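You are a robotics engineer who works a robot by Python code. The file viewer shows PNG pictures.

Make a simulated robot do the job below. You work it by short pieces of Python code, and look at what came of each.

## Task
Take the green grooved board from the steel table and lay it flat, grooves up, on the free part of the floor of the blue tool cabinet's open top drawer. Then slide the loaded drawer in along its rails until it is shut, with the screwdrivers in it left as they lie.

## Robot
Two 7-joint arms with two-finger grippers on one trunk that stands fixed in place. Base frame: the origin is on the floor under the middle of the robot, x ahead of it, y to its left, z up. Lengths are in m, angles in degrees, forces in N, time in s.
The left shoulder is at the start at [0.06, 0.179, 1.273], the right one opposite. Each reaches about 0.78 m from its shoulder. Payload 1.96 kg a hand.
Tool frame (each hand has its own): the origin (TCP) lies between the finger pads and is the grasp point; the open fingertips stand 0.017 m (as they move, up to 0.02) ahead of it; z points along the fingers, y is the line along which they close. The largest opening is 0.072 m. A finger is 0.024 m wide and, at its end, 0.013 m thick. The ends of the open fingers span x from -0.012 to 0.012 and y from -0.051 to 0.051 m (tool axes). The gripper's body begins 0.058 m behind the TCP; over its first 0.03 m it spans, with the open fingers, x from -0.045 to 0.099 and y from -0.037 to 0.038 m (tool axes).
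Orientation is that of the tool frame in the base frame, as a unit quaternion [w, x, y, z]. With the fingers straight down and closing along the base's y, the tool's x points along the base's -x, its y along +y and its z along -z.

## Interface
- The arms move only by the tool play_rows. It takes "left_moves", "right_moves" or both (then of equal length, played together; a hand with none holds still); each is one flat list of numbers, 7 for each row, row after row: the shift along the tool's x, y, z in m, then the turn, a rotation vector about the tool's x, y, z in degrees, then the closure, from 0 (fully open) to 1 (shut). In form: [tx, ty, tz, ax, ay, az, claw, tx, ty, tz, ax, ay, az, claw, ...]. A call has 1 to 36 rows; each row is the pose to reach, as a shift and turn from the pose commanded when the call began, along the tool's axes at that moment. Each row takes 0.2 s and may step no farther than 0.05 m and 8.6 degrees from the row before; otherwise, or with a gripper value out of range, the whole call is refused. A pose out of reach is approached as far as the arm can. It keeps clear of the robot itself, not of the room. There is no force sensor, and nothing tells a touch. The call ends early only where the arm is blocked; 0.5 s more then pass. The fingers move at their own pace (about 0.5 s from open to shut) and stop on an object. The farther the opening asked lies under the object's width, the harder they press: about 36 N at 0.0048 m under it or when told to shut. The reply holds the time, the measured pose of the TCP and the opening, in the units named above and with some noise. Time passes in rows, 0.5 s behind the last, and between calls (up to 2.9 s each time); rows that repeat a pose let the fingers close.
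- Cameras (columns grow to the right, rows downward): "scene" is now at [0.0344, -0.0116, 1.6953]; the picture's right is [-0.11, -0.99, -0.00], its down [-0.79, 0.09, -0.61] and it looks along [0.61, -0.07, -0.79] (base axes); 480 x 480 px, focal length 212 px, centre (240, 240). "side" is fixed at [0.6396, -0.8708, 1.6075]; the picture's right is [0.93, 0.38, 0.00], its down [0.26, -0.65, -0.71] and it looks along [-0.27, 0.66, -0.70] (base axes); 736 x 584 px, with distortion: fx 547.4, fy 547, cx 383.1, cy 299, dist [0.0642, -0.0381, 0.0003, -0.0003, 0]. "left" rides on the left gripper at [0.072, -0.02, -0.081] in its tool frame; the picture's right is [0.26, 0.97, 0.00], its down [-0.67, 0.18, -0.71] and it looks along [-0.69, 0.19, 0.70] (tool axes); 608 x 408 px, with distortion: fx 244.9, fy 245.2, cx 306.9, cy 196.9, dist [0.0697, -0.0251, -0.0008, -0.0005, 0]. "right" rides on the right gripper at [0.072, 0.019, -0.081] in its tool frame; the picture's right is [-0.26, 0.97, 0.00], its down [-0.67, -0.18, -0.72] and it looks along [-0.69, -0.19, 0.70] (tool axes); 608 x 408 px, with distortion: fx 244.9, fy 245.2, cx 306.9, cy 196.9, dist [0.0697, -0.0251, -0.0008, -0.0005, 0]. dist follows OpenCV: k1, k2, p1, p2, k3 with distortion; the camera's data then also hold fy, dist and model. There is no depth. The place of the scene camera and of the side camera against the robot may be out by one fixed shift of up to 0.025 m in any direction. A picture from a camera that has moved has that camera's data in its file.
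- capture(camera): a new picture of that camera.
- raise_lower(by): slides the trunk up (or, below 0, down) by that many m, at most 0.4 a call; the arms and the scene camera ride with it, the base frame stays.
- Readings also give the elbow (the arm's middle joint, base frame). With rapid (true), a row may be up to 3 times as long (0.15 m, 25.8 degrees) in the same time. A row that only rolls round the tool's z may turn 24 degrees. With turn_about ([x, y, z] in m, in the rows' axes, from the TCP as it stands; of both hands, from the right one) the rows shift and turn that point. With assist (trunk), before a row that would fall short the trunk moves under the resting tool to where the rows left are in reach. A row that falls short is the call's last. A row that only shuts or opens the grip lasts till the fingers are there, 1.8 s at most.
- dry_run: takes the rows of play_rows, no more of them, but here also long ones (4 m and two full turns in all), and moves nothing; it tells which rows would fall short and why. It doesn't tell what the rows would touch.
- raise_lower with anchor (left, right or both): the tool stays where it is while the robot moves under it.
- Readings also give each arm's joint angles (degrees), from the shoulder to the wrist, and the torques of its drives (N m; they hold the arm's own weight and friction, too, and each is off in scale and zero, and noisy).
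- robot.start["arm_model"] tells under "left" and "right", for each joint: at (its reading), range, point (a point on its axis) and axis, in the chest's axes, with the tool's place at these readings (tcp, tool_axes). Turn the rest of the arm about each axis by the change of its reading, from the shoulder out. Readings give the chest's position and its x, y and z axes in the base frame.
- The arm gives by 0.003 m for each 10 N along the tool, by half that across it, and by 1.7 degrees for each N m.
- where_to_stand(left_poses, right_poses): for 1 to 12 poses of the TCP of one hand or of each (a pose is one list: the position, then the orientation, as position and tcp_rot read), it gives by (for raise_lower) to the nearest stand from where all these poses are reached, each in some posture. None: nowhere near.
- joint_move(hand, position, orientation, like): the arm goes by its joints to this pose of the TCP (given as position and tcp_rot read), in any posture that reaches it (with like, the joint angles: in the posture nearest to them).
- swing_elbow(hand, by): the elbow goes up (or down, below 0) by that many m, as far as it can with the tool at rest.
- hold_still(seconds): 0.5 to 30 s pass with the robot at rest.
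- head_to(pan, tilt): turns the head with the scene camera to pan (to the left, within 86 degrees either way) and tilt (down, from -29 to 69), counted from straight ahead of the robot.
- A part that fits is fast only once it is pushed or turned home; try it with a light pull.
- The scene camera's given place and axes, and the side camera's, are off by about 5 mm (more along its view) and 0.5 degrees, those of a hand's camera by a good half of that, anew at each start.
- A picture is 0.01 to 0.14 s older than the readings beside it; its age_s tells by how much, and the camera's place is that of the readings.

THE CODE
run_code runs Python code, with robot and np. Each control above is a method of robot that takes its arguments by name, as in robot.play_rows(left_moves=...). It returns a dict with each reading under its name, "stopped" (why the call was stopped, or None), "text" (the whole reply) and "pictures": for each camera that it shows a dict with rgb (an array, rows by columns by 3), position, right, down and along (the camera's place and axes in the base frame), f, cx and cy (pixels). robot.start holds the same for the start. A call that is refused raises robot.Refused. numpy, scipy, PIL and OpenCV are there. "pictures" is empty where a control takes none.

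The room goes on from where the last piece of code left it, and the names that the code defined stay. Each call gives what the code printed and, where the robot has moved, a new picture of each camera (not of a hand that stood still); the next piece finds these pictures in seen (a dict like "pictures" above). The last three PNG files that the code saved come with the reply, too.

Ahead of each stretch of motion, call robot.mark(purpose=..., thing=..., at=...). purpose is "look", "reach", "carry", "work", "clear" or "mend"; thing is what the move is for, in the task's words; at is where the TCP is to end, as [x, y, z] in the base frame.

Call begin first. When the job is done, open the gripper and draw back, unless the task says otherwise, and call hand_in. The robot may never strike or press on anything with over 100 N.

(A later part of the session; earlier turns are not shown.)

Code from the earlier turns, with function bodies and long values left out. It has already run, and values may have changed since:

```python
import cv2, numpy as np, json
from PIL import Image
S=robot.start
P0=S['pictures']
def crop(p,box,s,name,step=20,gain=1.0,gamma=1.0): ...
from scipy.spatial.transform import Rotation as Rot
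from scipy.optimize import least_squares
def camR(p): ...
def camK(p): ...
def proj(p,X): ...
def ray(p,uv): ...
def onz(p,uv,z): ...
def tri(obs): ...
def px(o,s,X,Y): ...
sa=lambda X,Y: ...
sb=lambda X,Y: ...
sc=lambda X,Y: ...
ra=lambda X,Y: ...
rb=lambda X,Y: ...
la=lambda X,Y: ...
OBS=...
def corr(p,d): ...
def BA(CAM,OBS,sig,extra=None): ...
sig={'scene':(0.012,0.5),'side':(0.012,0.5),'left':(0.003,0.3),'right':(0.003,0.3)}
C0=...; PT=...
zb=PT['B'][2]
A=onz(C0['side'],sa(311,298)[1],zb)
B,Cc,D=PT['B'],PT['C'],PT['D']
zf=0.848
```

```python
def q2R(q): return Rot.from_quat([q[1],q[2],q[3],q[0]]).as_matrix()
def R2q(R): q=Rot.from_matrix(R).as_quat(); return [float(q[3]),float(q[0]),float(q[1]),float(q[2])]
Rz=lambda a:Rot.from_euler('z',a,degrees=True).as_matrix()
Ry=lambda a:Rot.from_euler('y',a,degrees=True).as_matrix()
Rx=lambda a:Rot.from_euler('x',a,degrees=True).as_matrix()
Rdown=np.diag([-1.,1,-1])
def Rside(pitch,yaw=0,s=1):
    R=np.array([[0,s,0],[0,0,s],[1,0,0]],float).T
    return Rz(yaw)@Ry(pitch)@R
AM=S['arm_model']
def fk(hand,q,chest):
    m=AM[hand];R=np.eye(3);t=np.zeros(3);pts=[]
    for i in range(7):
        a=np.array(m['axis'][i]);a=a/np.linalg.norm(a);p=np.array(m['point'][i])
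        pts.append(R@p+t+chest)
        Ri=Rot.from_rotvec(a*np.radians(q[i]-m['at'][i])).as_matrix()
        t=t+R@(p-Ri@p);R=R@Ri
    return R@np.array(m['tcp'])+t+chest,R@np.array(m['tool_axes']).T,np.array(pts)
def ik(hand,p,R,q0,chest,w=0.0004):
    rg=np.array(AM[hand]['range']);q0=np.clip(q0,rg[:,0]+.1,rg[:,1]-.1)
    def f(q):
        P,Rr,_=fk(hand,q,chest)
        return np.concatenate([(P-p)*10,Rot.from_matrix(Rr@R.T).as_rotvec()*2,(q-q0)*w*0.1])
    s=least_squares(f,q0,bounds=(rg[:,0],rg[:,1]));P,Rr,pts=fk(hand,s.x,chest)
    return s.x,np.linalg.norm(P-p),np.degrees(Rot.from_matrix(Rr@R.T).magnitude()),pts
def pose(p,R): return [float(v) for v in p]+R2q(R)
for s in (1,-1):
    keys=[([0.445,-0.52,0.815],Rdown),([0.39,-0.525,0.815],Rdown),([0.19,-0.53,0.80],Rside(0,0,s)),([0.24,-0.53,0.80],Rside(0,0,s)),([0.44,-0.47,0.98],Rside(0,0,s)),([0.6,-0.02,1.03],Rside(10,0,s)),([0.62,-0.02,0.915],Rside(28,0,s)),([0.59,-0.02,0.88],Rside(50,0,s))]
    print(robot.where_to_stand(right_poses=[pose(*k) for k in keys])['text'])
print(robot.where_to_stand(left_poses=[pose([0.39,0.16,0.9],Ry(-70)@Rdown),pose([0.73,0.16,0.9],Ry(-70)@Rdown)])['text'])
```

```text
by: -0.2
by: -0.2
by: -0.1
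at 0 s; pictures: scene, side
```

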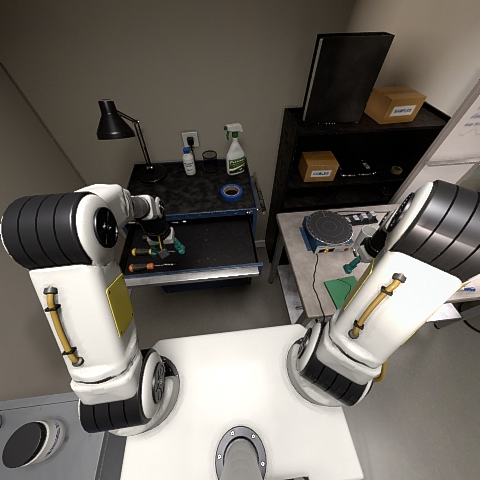

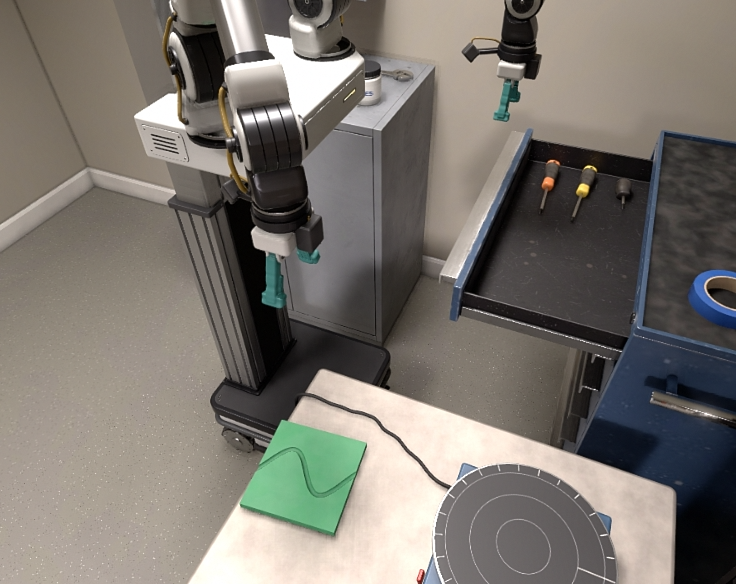

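```python
from scipy.spatial.transform import Slerp
def interp(keys,dp=0.03,da=7):
    out=[]
    for (p0,R0),(p1,R1) in zip(keys[:-1],keys[1:]):
        p0=np.array(p0,float);p1=np.array(p1,float);rv=Rot.from_matrix(R1@R0.T).as_rotvec()
        n=int(max(1,np.ceil(max(np.linalg.norm(p1-p0)/dp,np.degrees(np.linalg.norm(rv))/da))))
        for i in range(1,n+1): out.append((p0+(p1-p0)*i/n,Rot.from_rotvec(rv*i/n).as_matrix()@R0,i==n))
    return out
def sim(hand,keys,q,chest,verbose=True):
    q=np.array(q,float);worst=0
    for p,R,k in interp(keys):
        q2,ep,ea,pts=ik(hand,p,R,q,chest)
        j=np.abs(q2-q).max();q=q2;worst=max(worst,j)
        if (k or ep>.002 or ea>1) and verbose: print('  ' if k else ' !',p.round(3),q.round(0),'err',round(ep,4),round(ea,1),'elbow',pts[3].round(2),'jump',round(worst)); worst=0
    return q
for by in (-0.15,-0.2):
  for s in (1,-1):
    print('by',by,'s',s)
    ch=np.array(S['chest position'])+[0,0,by]
    keys=[(np.array(S['right_position'])+[0,0,by],Rdown),([0.445,-0.52,0.815],Rdown),([0.39,-0.525,0.815],Rdown),([0.39,-0.525,0.86],Rdown),([0.18,-0.53,0.84],Rside(10,0,s)),([0.18,-0.53,0.80],Rside(0,0,s)),([0.24,-0.53,0.80],Rside(0,0,s)),([0.27,-0.53,0.88],Rside(0,0,s)),([0.44,-0.47,0.98],Rside(0,0,s)),([0.57,-0.28,1.02],Rside(0,0,s)),([0.6,-0.02,1.02],Rside(10,0,s)),([0.62,-0.02,0.915],Rside(28,0,s)),([0.59,-0.02,0.88],Rside(50,0,s))]
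    sim('right',keys,S['right_joint angles'],ch)
```

```text
09 -0.4   1.08] jump 5
   [ 0.24 -0.53  0.8 ] [129.  99.  39.  88.  40.  55. -67.] err 0.005 2.5 elbow [-0.09 -0.4   1.06] jump 6
   [ 0.27 -0.53  0.88] [129.  87.  43. 100.  48.  52. -67.] err 0.0 0.0 elbow [-0.09 -0.4   1.11] jump 4
   [ 0.44 -0.47  0.98] [120.  97.  68. 114.  68.  17. -83.] err 0.0 0.0 elbow [-0.04 -0.43  1.08] jump 6
   [ 0.57 -0.28  1.02] [  80.   84.   68.  120.  150.   45. -148.] err 0.0 0.0 elbow [ 0.14 -0.44  1.14] jump 38
 ! [ 0.583 -0.164  1.02 ] [  66.   98.   76.  121.  164.   55. -172.] err 0.0029 2.1 elbow [ 0.2  -0.41  1.08] jump 15
 ! [ 0.587 -0.136  1.02 ] [  62.   99.   76.  119.  164.   55. -172.] err 0.0065 4.6 elbow [ 0.21 -0.4   1.07] jump 4
 ! [ 0.59  -0.107  1.02 ] [  58.  100.   77.  117.  164.   55. -172.] err 0.01 7.0 elbow [ 0.23 -0.39  1.07] jump 4
 ! [ 0.593 -0.078  1.02 ] [  54.  101.   78.  115.  164.   55. -172.] err 0.0133 9.2 elbow [ 0.24 -0.37  1.07] jump 4
 ! [ 0.597 -0.049  1.02 ] [  49.  102.   79.  112.  164.   55. -172.] err 0.0164 11.4 elbow [ 0.26 -0.36  1.06] jump 5
   [ 0.6  -0.02  1.02] [  44.  103.   80.  108.  164.   55. -172.] err 0.0192 13.3 elbow [ 0.27 -0.34  1.06] jump 5
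 ! [ 0.605 -0.02   0.994] [  43.  106.   79.  106.  164.   55. -172.] err 0.0191 13.6 elbow [ 0.27 -0.33  1.04] jump 3
 ! [ 0.61  -0.02   0.968] [  41.  108.   78.  103.  164.   55. -172.] err 0.0191 14.2 elbow [ 0.27 -0.32  1.03] jump 3
 ! [ 0.615 -0.02   0.941] [  40.  111.   77.   99.  164.   55. -172.] err 0.0194 15.0 elbow [ 0.27 -0.31  1.02] jump 3
   [ 0.62  -0.02   0.915] [  38.  114.   77.   96.  164.   55. -172.] err 0.0199 16.2 elbow [ 0.27 -0.3   1.01] jump 4
 ! [ 0.612 -0.02   0.906] [  39.  115.   76.   97.  164.   55. -172.] err 0.0241 20.0 elbow [ 0.27 -0.31  1.  ] jump 2
 ! [ 0.605 -0.02   0.898] [  41.  117.   75.   98.  164.   55. -172.] err 0.0284 23.8 elbow [ 0.26 -0.31  0.99] jump 2
 ! [ 0.597 -0.02   0.889] [  42.  119.   74.   99.  164.   55. -172.] err 0.0327 27.6 elbow [ 0.26 -0.31  0.99] jump 2
   [ 0.59 -0.02  0.88] [  43.  120.   73.  100.  164.   55. -172.] err 0.0372 31.5 elbow [ 0.25 -0.31  0.98] jump 2
by -0.15 s -1
   [ 0.445 -0.52   0.815] [ 39.  68.  -5.  65.   6.  47. -45.] err 0.0 0.0 elbow [ 0.26 -0.35  1.19] jump 10
   [ 0.39  -0.525  0.815] [ 43.  61.  -4.  79.   6.  40. -50.] err 0.0 0.0 elbow [ 0.24 -0.35  1.22] jump 8
   [ 0.39  -0.525  0.86 ] [ 43.  54.  -5.  83.   6.  43. -50.] err 0.0 0.0 elbow [ 0.23 -0.34  1.25] jump 4
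   [ 0.18 -0.53  0.84] [ 122.   76.   22.   98. -124.  -65.  -72.] err 0.0 0.0 elbow [-0.07 -0.41  1.16] jump 18
   [ 0.18 -0.53  0.8 ] [ 122.   91.   22.   84. -126.  -75.  -73.] err 0.0 0.0 elbow [-0.07 -0.41  1.09] jump 8
   [ 0.24 -0.53  0.8 ] [ 117.   93.   27.   85. -122.  -68.  -75.] err 0.0 0.0 elbow [-0.05 -0.42  1.08] jump 3
   [ 0.27 -0.53  0.88] [ 119.   80.   33.  100. -117.  -61.  -74.] err 0.0 0.0 elbow [-0.06 -0.42  1.14] jump 6
   [ 0.44 -0.47  0.98] [109.  76.  55. 114. -89. -37. -92.] err 0.0 0.0 elbow [ 0.   -0.44  1.17] jump 5
   [ 0.57 -0.28  1.02] [  75.   74.   62.  120.  -30.  -49. -136.] err 0.0 0.0 elbow [ 0.16 -0.43  1.18] jump 9
   [ 0.6  -0.02  1.02] [  31.   77.   70.  109.   10.  -72. -159.] err 0.0 0.0 elbow [ 0.3  -0.29  1.17] jump 6
   [ 0.62  -0.02   0.915] [  26.   85.   65.   96.   22.  -60. -166.] err 0.0 0.0 elbow [ 0.32 -0.27  1.13] jump 4
   [ 0.59 -0.02  0.88] [  16.   68.   50.   94.   62.  -43. -172.] err 0.0 0.0 elbow [ 0.31 -0.23  1.21] jump 13
by -0.2 s 1
   [ 0.445 -0.52   0.815] [ 38.  61.  -5.  69.   6.  50. -45.] err 0.0 0.0 elbow [ 0.26 -0.34  1.18] jump 10
   [ 0.39  -0.525  0.815] [ 43.  54.  -5.  83.   6.  44. -50.] err 0.0 0.0 elbow [ 0.23 -0.34  1.21] jump 7
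   [ 0.39  -0.525  0.86 ] [ 42.  48.  -5.  84.   5.  48. -50.] err 0.0 0.0 elbow [ 0.22 -0.33  1.23] jump 3
 ! [ 0.192 -0.53   0.841] [129.  68.  34. 106.  47.  55. -65.] err 0.0033 1.4 elbow [-0.09 -0.39  1.15] jump 8
   [ 0.18 -0.53  0.84] [129.  67.  31. 109.  54.  55. -68.] err 0.01 4.2 elbow [-0.09 -0.39  1.15] jump 7
 ! [ 0.18 -0.53  0.82] [129.  73.  31. 105.  54.  55. -70.] err 0.016 7.0 elbow [-0.09 -0.4   1.12] jump 6
   [ 0.18 -0.53  0.8 ] [129.  79.  31. 102.  53.  55. -71.] err 0.0223 10.0 elbow [-0.1 -0.4  1.1] jump 6
 ! [ 0.21 -0.53  0.8 ] [129.  83.  35. 100.  51.  55. -70.] err 0.0138 6.0 elbow [-0.1  -0.4   1.08] jump 5
   [ 0.24 -0.53  0.8 ] [129.  88.  38.  97.  48.  55. -68.] err 0.0047 2.0 elbow [-0.09 -0.4   1.05] jump 5
   [ 0.27 -0.53  0.88] [129.  77.  44. 108.  56.  53. -67.] err 0.0 0.0 elbow [-0.09 -0.4   1.11] jump 4
   [ 0.44 -0.47  0.98] [118.  82.  69. 118.  86.  22. -88.] err 0.0 0.0 elbow [-0.04 -0.43  1.1 ] jump 7
   [ 0.57 -0.28  1.02] [  78.   66.   68.  123.  157.   47. -136.] err 0.0 0.0 elbow [ 0.14 -0.42  1.17] jump 14
 ! [ 0.577 -0.222  1.02 ] [  64.   54.   61.  124.  164.   54. -127.] err 0.0029 2.1 elbow [ 0.19 -0.37  1.22] jump 11
 ! [ 0.58  -0.193  1.02 ] [  68.   72.   71.  124.  164.   54. -147.] err 0.0064 4.8 elbow [ 0.19 -0.41  1.14] jump 20
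 ! [ 0.583 -0.164  1.02 ] [  67.   96.   80.  123.  164.   55. -172.] err 0.0086 6.5 elbow [ 0.19 -0.41  1.04] jump 25
 ! [ 0.587 -0.136  1.02 ] [  63.   96.   80.  121.  164.   55. -172.] err 0.0113 8.4 elbow [ 0.21 -0.4   1.04] jump 4
 ! [ 0.59  -0.107  1.02 ] [  59.   97.   81.  119.  164.   55. -172.] err 0.0142 10.5 elbow [ 0.23 -0.39  1.03] jump 4
 ! [ 0.593 -0.078  1.02 ] [  55.   98.   81.  116.  164.   55. -172.] err 0.0172 12.6 elbow [ 0.24 -0.38  1.03] jump 4
 ! [ 0.597 -0.049  1.02 ] [  50.   99.   82.  114.  164.   55. -172.] err 0.0201 14.7 elbow [ 0.26 -0.36  1.03] jump 5
   [ 0.6  -0.02  1.02] [  45.  100.   83.  110.  164.   55. -172.] err 0.0228 16.6 elbow [ 0.27 -0.34  1.02] jump 5
 ! [ 0.605 -0.02   0.994] [  44.  103.   82.  108.  164.   55. -172.] err 0.0233 17.3 elbow [ 0.27 -0.34  1.01] jump 2
 ! [ 0.61  -0.02   0.968] [  43.  105.   80.  106.  164.   55. -172.] err 0.0238 18.2 elbow [ 0.27 -0.33  1.  ] jump 3
 ! [ 0.615 -0.02   0.941] [  41.  108.   79.  103.  164.   55. -172.] err 0.0244 19.3 elbow [ 0.27 -0.32  0.98] jump 3
   [ 0.62  -0.02   0.915] [  40.  111.   79.  100.  164.   55. -172.] err 0.0252 20.5 elbow [ 0.27 -0.31  0.97] jump 3
 ! [ 0.612 -0.02   0.906] [  41.  112.   78.  101.  164.   55. -172.] err 0.0296 24.3 elbow [ 0.27 -0.32  0.96] jump 2
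 ! [ 0.605 -0.02   0.898] [  43.  114.   76.  103.  164.   55. -172.] err 0.034 28.1 elbow [ 0.26 -0.32  0.96] jump 1
 ! [ 0.597 -0.02   0.889] [  44.  115.   75.  104.  164.   55. -172.] err 0.0386 31.9 elbow [ 0.26 -0.32  0.95] jump 1
   [ 0.59 -0.02  0.88] [  45.  117.   74.  105.  164.   55. -172.] err 0.0432 35.7 elbow [ 0.25 -0.32  0.94] jump 1
by -0.2 s -1
   [ 0.445 -0.52   0.815] [ 38.  61.  -5.  69.   6.  50. -45.] err 0.0 0.0 elbow [ 0.26 -0.34  1.18] jump 10
   [ 0.39  -0.525  0.815] [ 43.  54.  -5.  83.   6.  44. -50.] err 0.0 0.0 elbow [ 0.23 -0.34  1.21] jump 7
   [ 0.39  -0.525  0.86 ] [ 42.  48.  -5.  84.   5.  48. -50.] err 0.0 0.0 elbow [ 0.22 -0.33  1.23] jump 3
   [ 0.18 -0.53  0.84] [ 129.   69.   30.  106. -127.  -61.  -67.] err 0.0 0.0 elbow [-0.09 -0.39  1.14] jump 40
   [ 0.18 -0.53  0.8 ] [ 128.   83.   28.   94. -129.  -70.  -70.] err 0.0 0.0 elbow [-0.1  -0.4   1.07] jump 7
   [ 0.24 -0.53  0.8 ] [ 124.   86.   33.   95. -125.  -62.  -72.] err 0.0 0.0 elbow [-0.08 -0.42  1.06] jump 4
   [ 0.27 -0.53  0.88] [ 126.   74.   40.  108. -119.  -56.  -70.] err 0.0 0.0 elbow [-0.08 -0.41  1.12] jump 5
   [ 0.44 -0.47  0.98] [114.  73.  64. 118. -88. -30. -89.] err 0.0 0.0 elbow [-0.02 -0.43  1.14] jump 6
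   [ 0.57 -0.28  1.02] [  76.   62.   66.  123.  -23.  -48. -132.] err 0.0 0.0 elbow [ 0.15 -0.41  1.19] jump 11
   [ 0.6  -0.02  1.02] [  30.   62.   69.  111.   21.  -68. -154.] err 0.0 0.0 elbow [ 0.29 -0.27  1.19] jump 6
   [ 0.62  -0.02   0.915] [  25.   72.   63.   99.   33.  -57. -163.] err 0.0 0.0 elbow [ 0.31 -0.26  1.14] jump 4
   [ 0.59 -0.02  0.88] [   5.   50.   34.   96.   80.  -31. -172.] err 0.0 0.0 elbow [ 0.29 -0.18  1.22] jump 22
at 0 s; pictures: none, as the robot has not moved
```

```python
def draw_tool(img,cam,p,R,o,s,pts,col=(255,0,0)):
    for q in pts:
        uv=(proj(cam,np.array(p)+R@np.array(q))[0]-o+0.5)*s
        cv2.circle(img,tuple(int(v) for v in uv),3,col,-1)
tp=[(0,0,0),(0,.051,.017),(0,-.051,.017),(0,.036,.017),(0,-.036,.017),(0,0,-.058),(0,0,-.118),(0,0,-.188),(0.072,0.019,-.081)]
for h,box,nm in (('right',(200,40,360,330),'a.png'),('left',(440,0,570,140),'b.png')):
    s=4 if h=='right' else 7
    crop(P0['side'],box,s,nm,gamma=0.6)
    im=np.array(Image.open(nm)); draw_tool(im,C0['side'],S[h+'_position'],q2R(S[h+'_tcp_rot']),np.array(box[:2]),s,tp); Image.fromarray(im).save(nm)
crop(P0['side'],(430,240,500,330),10,'c.png',step=10,gamma=0.7)
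```

```text
at 0 s; pictures: a.png, b.png, c.png
```

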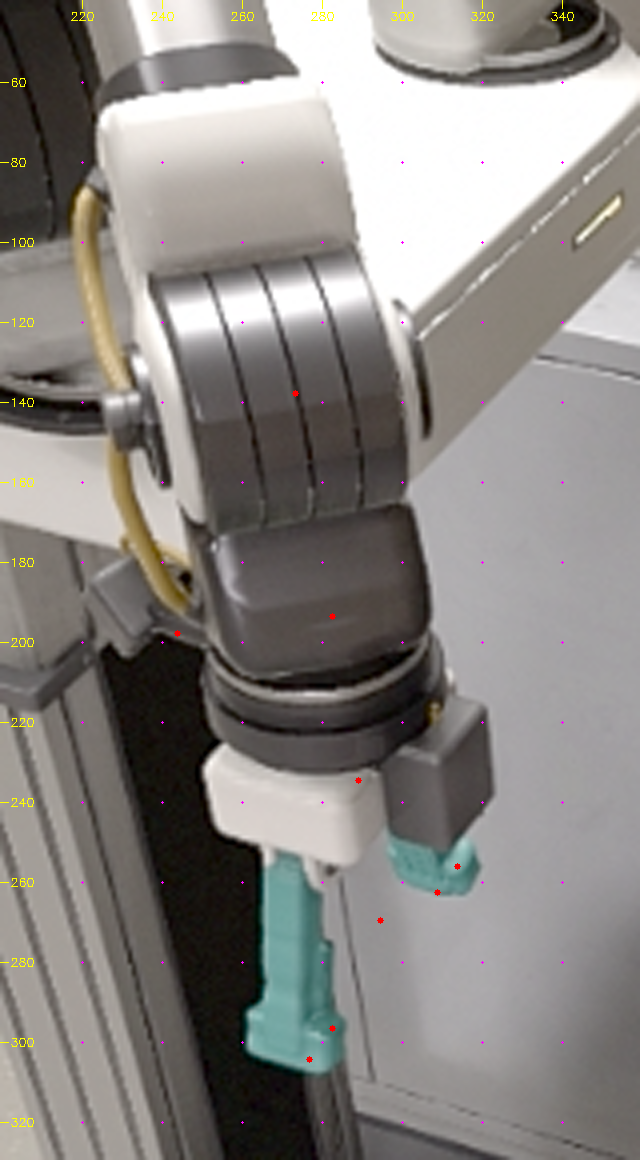

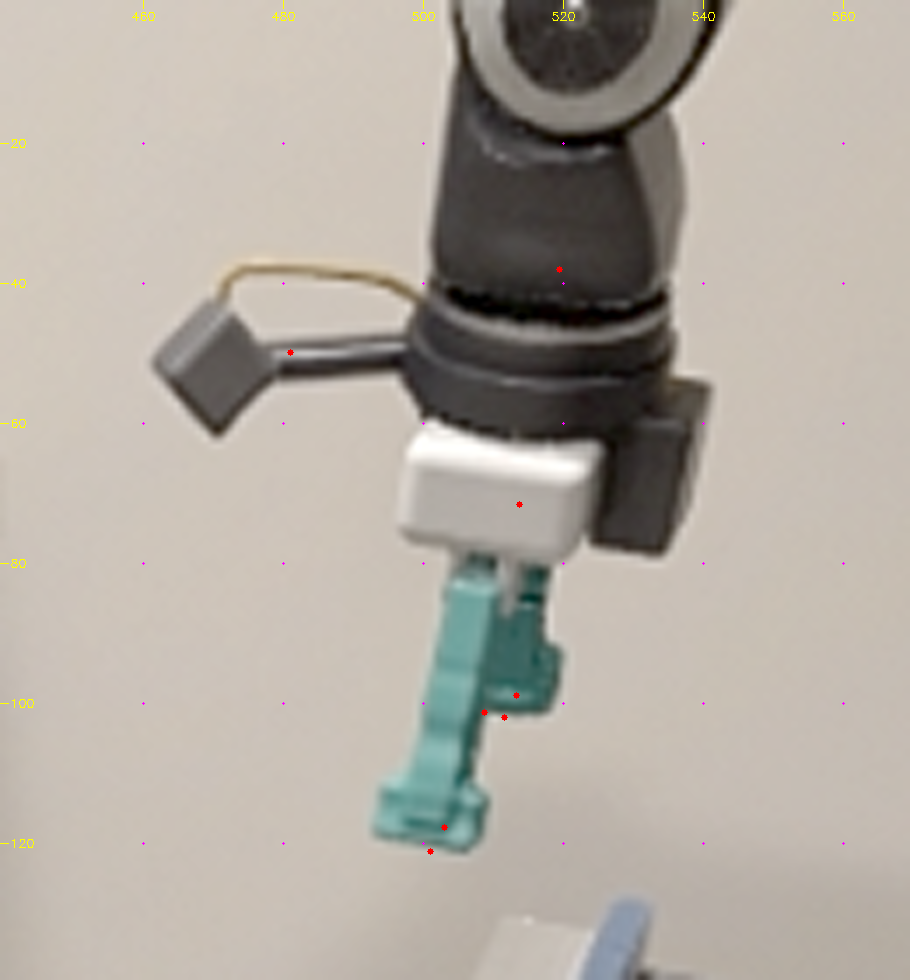

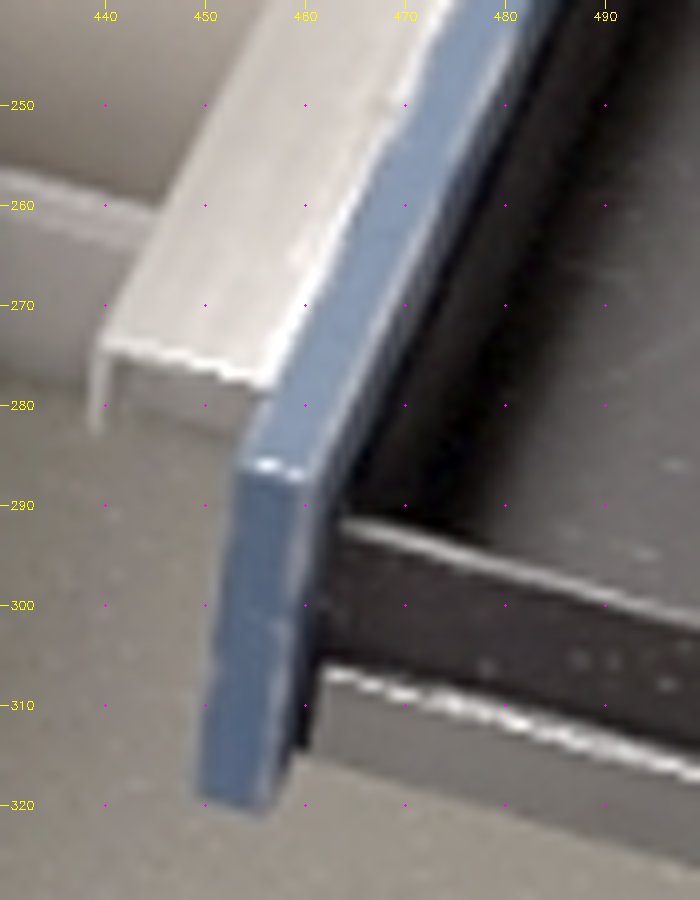

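```python
from scipy.interpolate import CubicSpline, PchipInterpolator
from scipy.spatial.transform import RotationSpline
CMD={}
def meas(r,h): return np.array(r[h+'_position'],float),q2R(r[h+'_tcp_rot'])
def torows(h,path,start=None):
    p0,R0=start or CMD[h];rows=[]
    for p,R,c in path:
        rows+=[float(v) for v in R0.T@(np.array(p)-p0)]+[float(v) for v in np.degrees(Rot.from_matrix(R0.T@R).as_rotvec())]+[float(c)]
    return rows
def smooth(keys,vp=0.04,va=7.5,n=None,ramp=0.25):
    """keys: (p,R,claw), first = start. flowing path with eased ends"""
    P=np.array([k[0] for k in keys],float);Rs=Rot.from_matrix([k[1] for k in keys]);Cl=np.array([k[2] for k in keys],float)
    seg=[max(np.linalg.norm(P[i+1]-P[i])/vp,np.degrees((Rs[i+1]*Rs[i].inv()).magnitude())/va,1e-3) for i in range(len(P)-1)]
    t=np.concatenate([[0],np.cumsum(seg)])
    fp=PchipInterpolator(t,P) if len(P)>2 else (lambda x:P[0]+np.outer(np.atleast_1d(x)/t[-1],P[1]-P[0]))
    rv=(Rs*Rs[0].inv()).as_rotvec();frv=PchipInterpolator(t,rv)
    tt=np.linspace(0,t[-1],400);pp=fp(tt);rr=Rot.from_rotvec(frv(tt))*Rs[0]
    ds=np.maximum(np.linalg.norm(np.diff(pp,axis=0),axis=1)/vp,np.degrees((rr[1:]*rr[:-1].inv()).magnitude())/va)+1e-9
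    s=np.concatenate([[0],np.cumsum(ds)])
    n=n or int(np.ceil(s[-1]/(1-ramp)))
    u=np.linspace(0,1,1001);v=np.minimum(1,np.minimum(u,1-u)/max(ramp,1e-6)+1e-6);U=np.cumsum(v);U=(U-U[0])/(U[-1]-U[0])
    ti=np.interp(np.interp(np.arange(1,n+1)/n,u,U)*s[-1],s,tt)
    return [(fp(ti)[i],(Rot.from_rotvec(frv(ti[i]))*Rs[0]).as_matrix(),float(np.interp(ti[i],t,Cl))) for i in range(n)]
def show(r):
    for k in ('stopped','time_s','left_position','left_tcp_rot','left_grip_width','right_position','right_tcp_rot','right_grip_width','right_joint angles','right_joint torques','left_joint angles','left_joint torques','chest position'): print(k,r.get(k))
LAST=None
def play(right=None,left=None,**kw):
    global LAST
    a={}
    if right: a['right_moves']=torows('right',right)
    if left: a['left_moves']=torows('left',left)
    r=robot.play_rows(**a,**kw);LAST=r
    for h,pa in (('right',right),('left',left)):
        if pa:
            CMD[h]=(np.array(pa[-1][0]),pa[-1][1]);p,R=meas(r,h)
            print(h,'err mm',((p-CMD[h][0])*1000).round(1),'deg',np.degrees(Rot.from_matrix(R@CMD[h][1].T).as_rotvec()).round(2))
    return r
robot.mark(purpose='reach',thing='green grooved board',at=[0.452,-0.523,0.815])
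r=robot.raise_lower(by=-0.15);show(r)
for h in ('left','right'): CMD[h]=meas(r,h)
path=smooth([(*CMD['right'],0),([0.452,-0.523,0.86],Rdown,0)])
print(len(path)); print(robot.dry_run(right_moves=torows('right',path+[([0.452,-0.523,0.815],Rdown,0),([0.384,-0.523,0.815],Rdown,0)]))['text'])
```

```text
stopped None
time_s 2.4
left_position [0.4528, 0.1887, 0.969]
left_tcp_rot [-0.002, 0.0, 1.0, 0.001]
left_grip_width 0.0721
right_position [0.3104, -0.4208, 0.9819]
right_tcp_rot [-0.001, 0.0, 1.0, 0.001]
right_grip_width 0.0719
right_joint angles [37.4, 15.9, -7.3, 120.7, 2.9, 43.6, -46.5]
right_joint torques [-0.14, -9.75, 0.08, -4.86, 0.01, -0.02, -0.02]
left_joint angles [1.2, 25.0, -0.5, 110.0, 0.2, 45.0, -1.8]
left_joint torques [-0.08, -10.93, -0.77, -4.66, 0.06, -0.12, -0.05]
chest position [0.0017, -0.0002, 1.1246]
8
every row is in reach
at 2 s; pictures: scene, right, left, side
```

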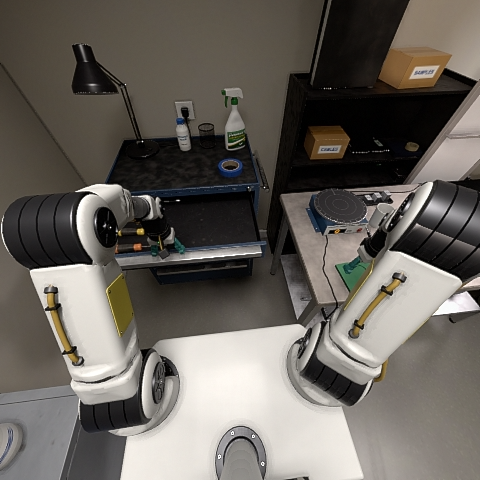

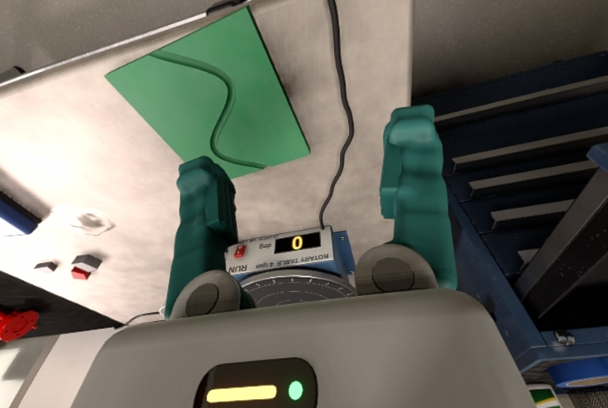

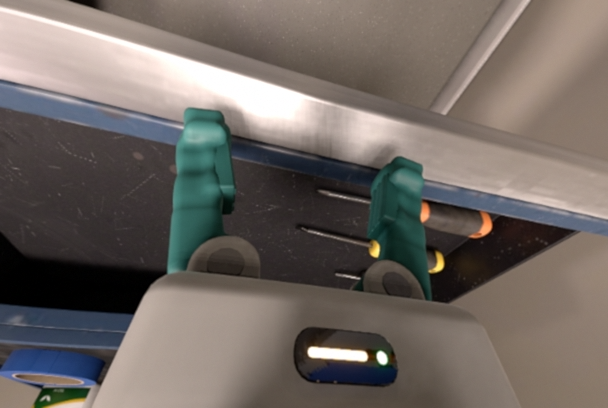

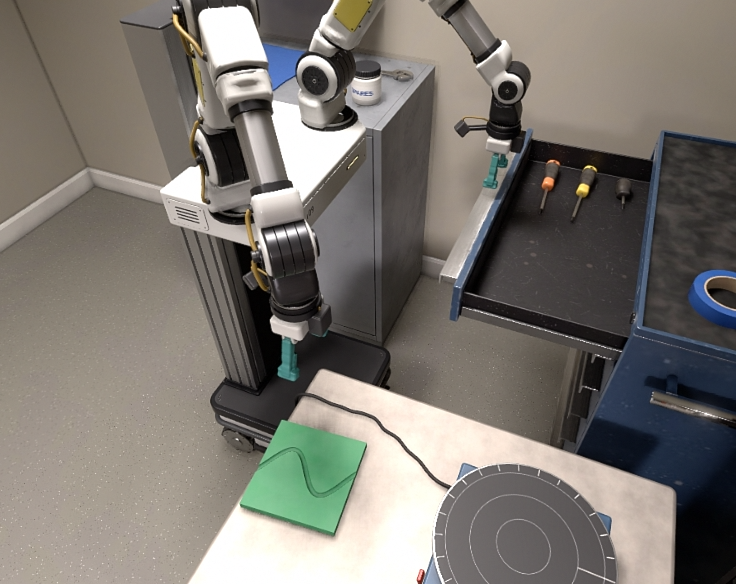

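```python
P1=dict(seen)
for k,Q in (('A',A),('B',B),('C',Cc),('D',D)): print(k,proj(P1['right'],Q).round(1),proj(P1['right'],Q-[0,0,.011]).round(1))
crop(P1['right'],(90,0,330,190),5,'a.png',step=10)
crop(P1['right'],(220,0,430,240),5,'b.png',step=10)
```

```text
A [[245.9   4.4]] [[248.    1.9]]
B [[309.4 151.7]] [[309.3 146.7]]
C [[208.  183.1]] [[210.2 177.9]]
D [[107.5  73.3]] [[113.6  69.2]]
at 2 s; pictures: a.png, b.png
```

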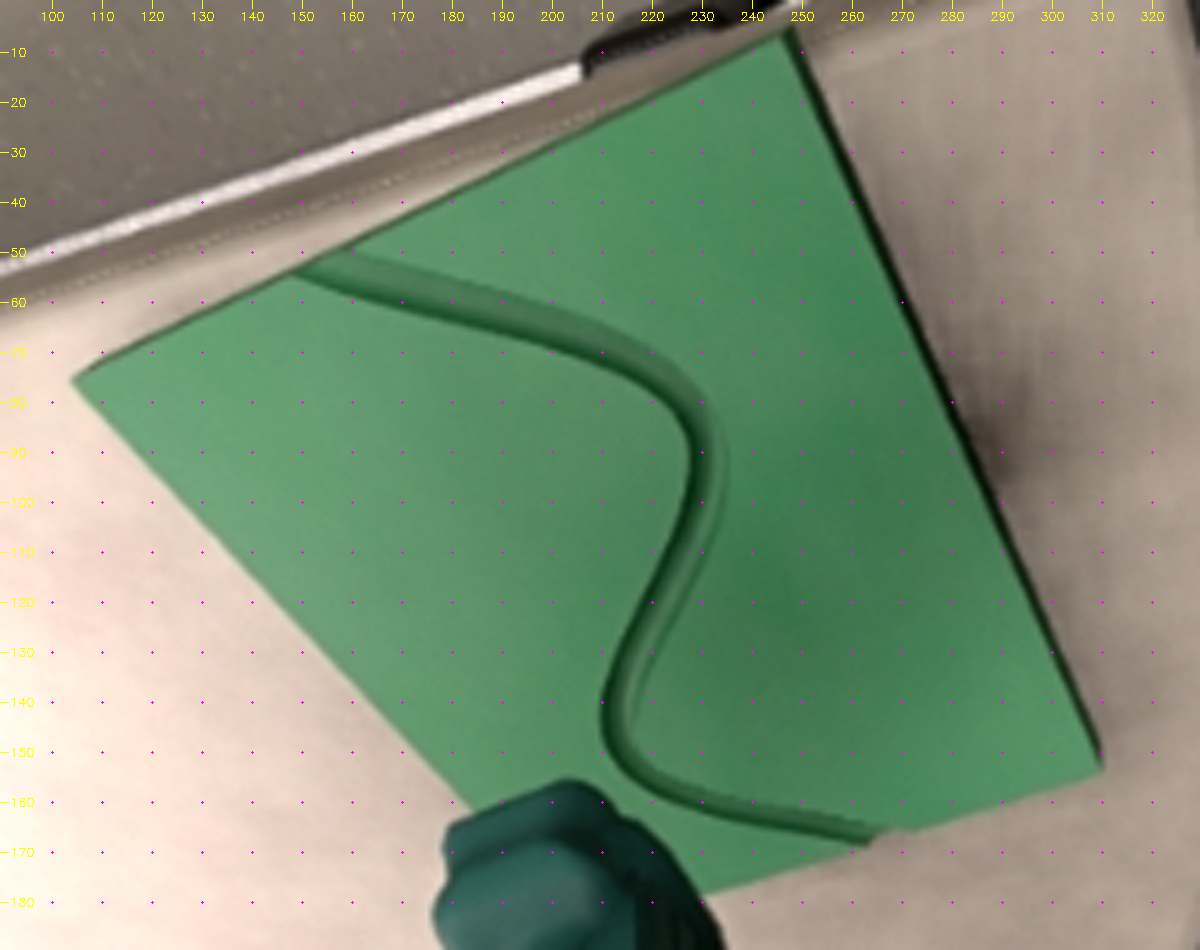

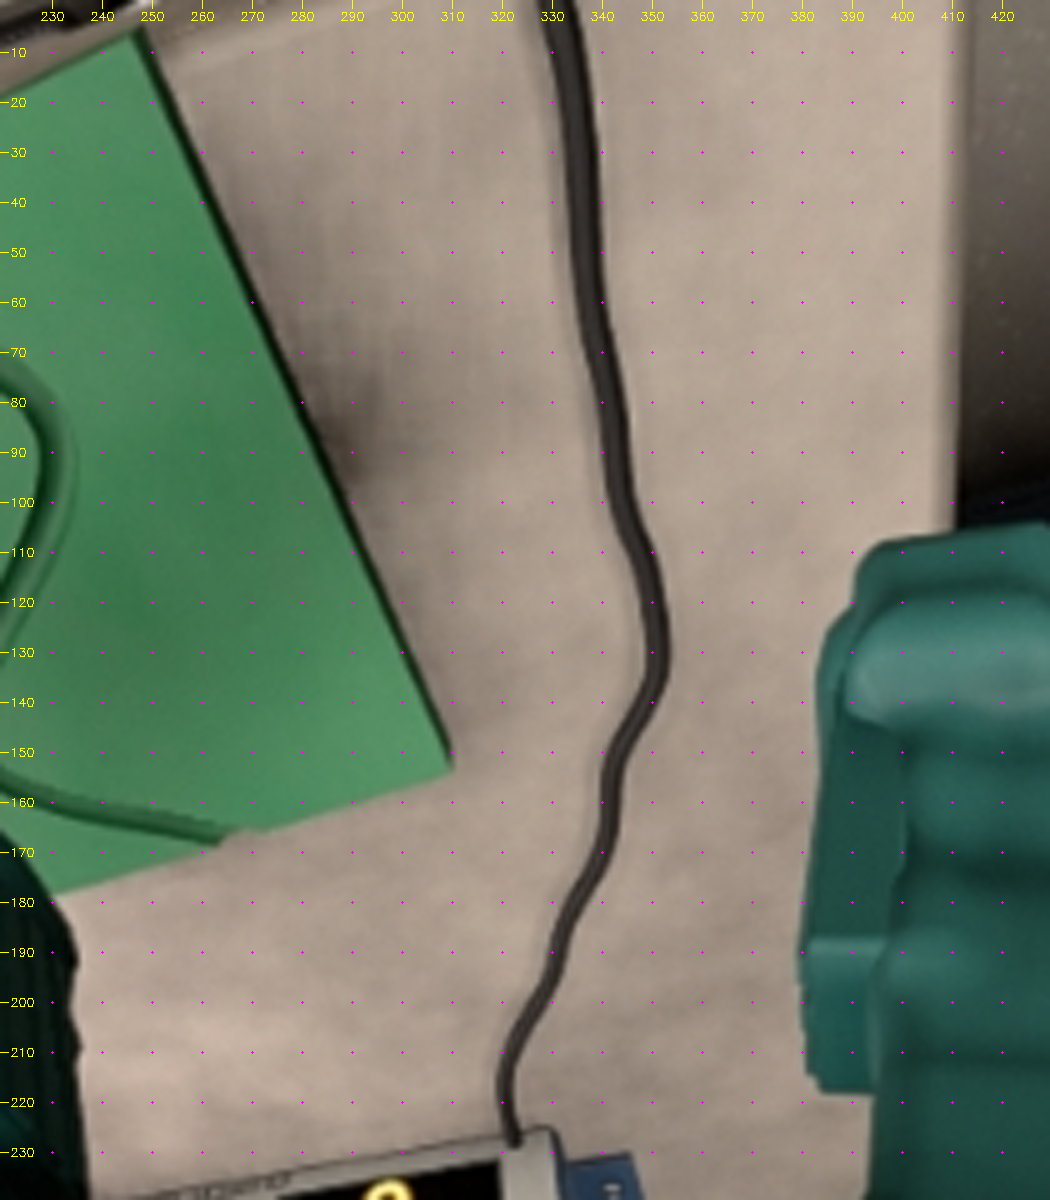

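```python
def corrL(p,d,name):
    q=dict(p);R0=camR(p);R=R0@Rot.from_rotvec(d[3:6]).as_matrix()
    q['position']=p['position']+(R0@d[:3] if name in('left','right') else d[:3]);q['right'],q['down'],q['along']=R.T;return q
VIEWS={c+'0':(c,P0[c]) for c in P0}; VIEWS.update({c+'1':(c,P1[c]) for c in P1})
OB={k:[(c+'0',uv) for c,uv in o] for k,o in OBS.items()}
OB['A']=[('side0',sa(311,298)[1]),('right1',(246.0,6.3))]
OB['B'].append(('right1',(310,153.7)));OB['D'].append(('right1',(103.8,75.5)))
names=['scene','side','left','right']
def BA2(extra=None,verbose=True):
    global MC,PT
    pn=list(OB)
    x0=np.concatenate([np.zeros(24)]+[tri([(VIEWS[v][1],uv) for v,uv in OB[k]])[0] for k in pn])
    def un(x): return {n:x[6*i:6*i+6] for i,n in enumerate(names)},{k:x[24+3*j:27+3*j] for j,k in enumerate(pn)}
    def f(x):
        M,T=un(x);C={v:corrL(p,M[n],n) for v,(n,p) in VIEWS.items()};r=[]
        for n in names: r+=list(M[n][:3]/sig[n][0])+list(M[n][3:]/np.radians(sig[n][1]))
        r+=list((M['scene'][:3]-M['side'][:3])/0.006)
        for k in pn:
            for v,uv in OB[k]: r+=list((proj(C[v],T[k])[0]-uv)/0.6)
        if extra: r+=list(extra(T))
        return np.array(r)
    s=least_squares(f,x0,loss='soft_l1',x_scale=0.01);MC,PT=un(s.x)
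    cov=np.linalg.inv(s.jac.T@s.jac);sd=np.sqrt(np.diag(cov))
    for n in names: print(n,MC[n][:3].round(4),np.degrees(MC[n][3:]).round(2))
    for j,k in enumerate(pn): print(k,PT[k].round(4),'sd',(sd[24+3*j:27+3*j]*1000).round(1),[np.round(proj(cc(*VIEWS[v]),PT[k])[0]-uv,1).tolist() for v,uv in OB[k]] if verbose else '')
def cc(n,p): return corrL(p,MC[n],n)
EX=lambda T:[(T['B'][2]-T['C'][2])/.0005,(T['D'][2]-T['C'][2])/.0005,(T['A'][2]-T['C'][2])/.0005,(T['hR'][2]-T['hL'][2])/.001,(T['s1'][2]-T['s3'][2])/.001]
BA2(EX)
crop(P1['left'],(100,100,520,300),3,'a.png',step=20,gamma=0.7)
crop(P1['right'],(440,100,608,408),4,'b.png',step=20,gamma=0.6)
```

```text
scene [-0.0148  0.0018 -0.0012] [-0.11  0.14 -0.21]
side [-0.0185  0.0031  0.    ] [-0.2  -0.29  0.09]
left [-0.0008  0.0001 -0.0014] [-0.14 -0.07 -0.22]
right [0.0012 0.0005 0.0022] [0.04 0.09 0.34]
B [ 0.4145 -0.4444  0.8121] sd [3.2 3.  3.5] [[0.3, -0.2], [-0.0, 0.2], [-0.0, -0.2], [-0.2, -0.4]]
C [ 0.4286 -0.5939  0.8121] sd [3.4 3.5 3.5] [[-0.1, -0.2], [-0.1, 0.2], [0.1, -0.2]]
D [ 0.279  -0.6081  0.8122] sd [3.2 3.6 3.5] [[-0.5, -0.0], [-0.4, 0.2], [0.5, -0.1]]
pRf [ 0.4633 -0.16    0.9311] sd [3.  3.1 3.4] [[-0.1, 0.3], [0.1, 0.1]]
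pRb [ 0.477  -0.1592  0.9308] sd [3.  3.  3.3] [[-0.2, 0.3], [0.2, 0.1], [-0.1, -0.0]]
pRbotf [ 0.4631 -0.16    0.8439] sd [3.  3.2 3.8] [[-0.1, 0.2], [0.2, 0.1]]
pRbotb [ 0.4761 -0.1596  0.8435] sd [3.1 3.3 4. ] [[-0.3, 0.6], [0.3, 0.2]]
hR [ 0.4292 -0.135   0.9286] sd [2.9 3.  3.3] [[0.0, -0.1], [-0.1, -0.0], [-0.1, 0.0]]
hL [0.4309 0.4403 0.9286] sd [3.3 5.2 3.5] [[0.2, -0.2], [-0.0, -0.1]]
pLf [0.4658 0.4622 0.9317] sd [3.6 6.9 5.1] [[0.2, -0.2], [-0.0, -0.1]]
pLb [0.4769 0.4656 0.9299] sd [3.6 6.8 5. ] [[-0.2, 0.2], [0.0, 0.1]]
s1 [0.5612 0.1216 0.8512] sd [3.2 3.  3.4] [[-0.1, 0.1], [0.0, 0.1]]
s2 [0.5718 0.0803 0.8509] sd [3.2 2.9 3.5] [[-0.1, 0.0], [0.0, 0.1]]
s3 [0.564  0.0471 0.8511] sd [3.2 2.9 3.4] [[0.1, -0.1], [-0.0, -0.1]]
tipO [0.5578 0.2258 0.8548] sd [3.4 3.3 3.8] [[0.1, -0.0], [-0.0, -0.1], [-0.0, -0.0]]
tipY [0.6293 0.2201 0.8548] sd [3.7 3.4 3.8] [[-0.0, 0.0], [0.0, 0.0]]
tipS [0.7281 0.3093 0.8578] sd [4.2 4.1 4. ] [[-0.1, 0.1], [0.0, 0.1]]
cabR [ 0.7675 -0.1781  0.9656] sd [3.8 3.2 3.1] [[2.0, -0.6], [-0.0, -0.4], [0.2, -0.0], [-0.2, -0.6]]
lock [ 0.7599 -0.1351  0.942 ] sd [3.7 3.1 3.2] [[-0.4, -0.1], [-0.4, -0.0], [0.1, 1.1], [0.1, 0.7]]
A [ 0.2652 -0.4573  0.8121] sd [2.9 3.  3.6] [[0.5, -0.1], [-0.2, -0.1]]
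at 2 s; pictures: a.png, b.png
```

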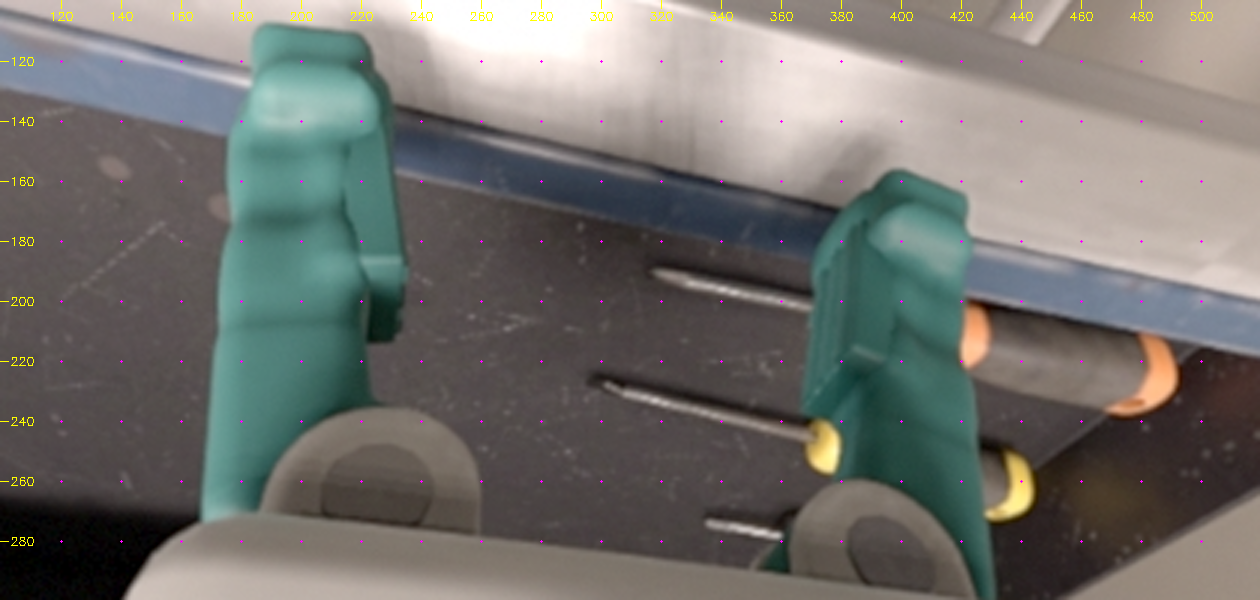

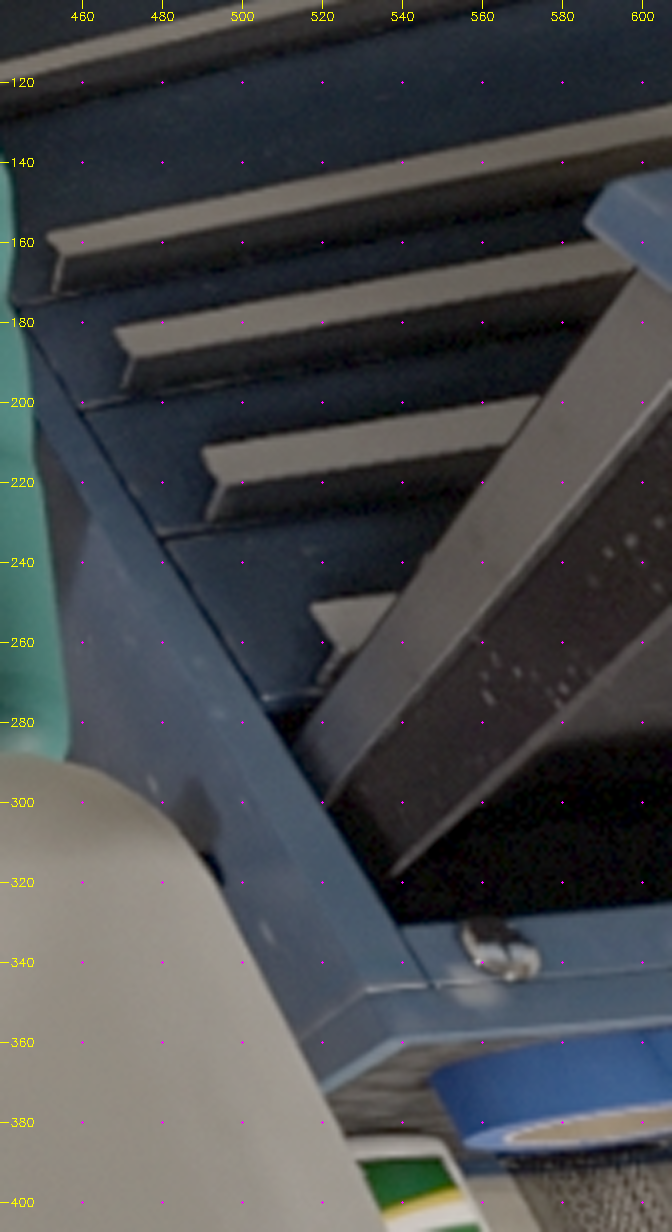

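```python
robot.mark(purpose='reach',thing='green grooved board',at=[0.451,-0.520,0.821])
path=smooth([(*CMD['right'],0),([0.42,-0.50,0.915],Rdown,0),([0.451,-0.520,0.85],Rdown,0)])
r=play(right=path);show(r)
```

```text
right err mm [-0.2  0.8  1.4] deg [0.11 0.11 0.  ]
stopped None
time_s 5.1
left_position [0.4525, 0.1882, 0.9693]
left_tcp_rot [-0.002, 0.0, 1.0, 0.001]
left_grip_width 0.0721
right_position [0.4508, -0.5192, 0.8514]
right_tcp_rot [-0.001, 0.0, 1.0, 0.001]
right_grip_width 0.0719
right_joint angles [38.3, 62.8, -4.8, 67.6, 5.7, 49.8, -44.2]
right_joint torques [-0.11, -17.26, -0.22, -5.24, -0.05, 0.12, 0.0]
left_joint angles [1.1, 24.8, -0.5, 110.2, 0.2, 45.0, -1.8]
left_joint torques [-0.12, -11.45, -0.79, -4.44, 0.03, -0.08, -0.07]
chest position [0.0015, -0.0017, 1.1242]
at 5 s; pictures: scene, right, side
```

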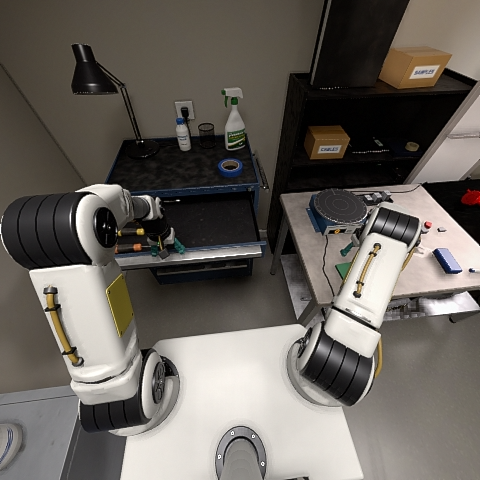

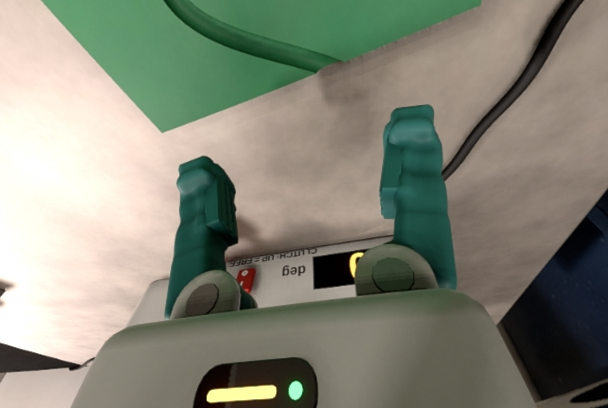

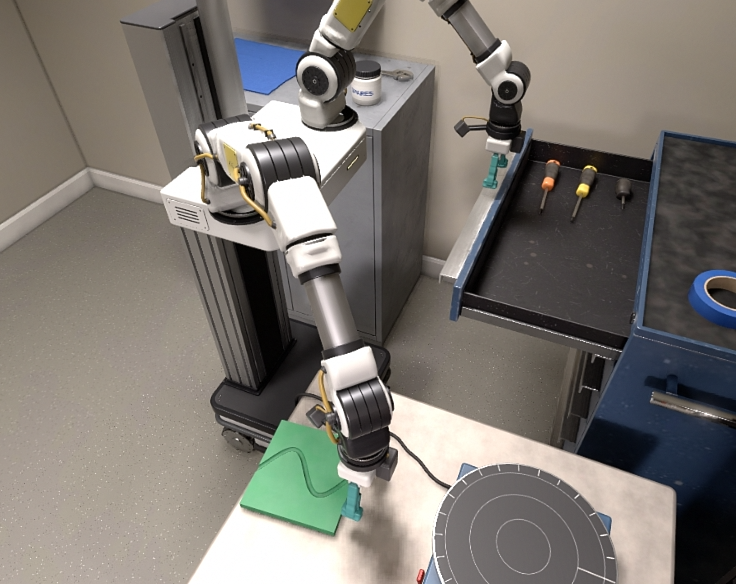

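```python
P2=dict(seen);R2=r
for k in 'BC': print(k,proj(cc('right',P2['right']),PT[k]).round(1))
crop(P2['right'],(130,90,250,200),8,'a.png',step=10)
crop(P2['right'],(380,0,510,130),8,'b.png',step=10)
crop(P2['side'],(310,470,390,550),12,'c.png',step=10)
im=np.array(Image.open('c.png'))
fp=[(sx*.012,-y,.017) for sx in(1,-1) for y in (.036,.049)]
draw_tool(im,cc('side',P2['side']),*meas(r,'right'),np.array([310,470]),12,fp);Image.fromarray(im).save('c.png')
```

```text
B [[4.714e+02 1.000e-01]]
C [[159.4 129.5]]
at 5 s; pictures: a.png, b.png, c.png
```

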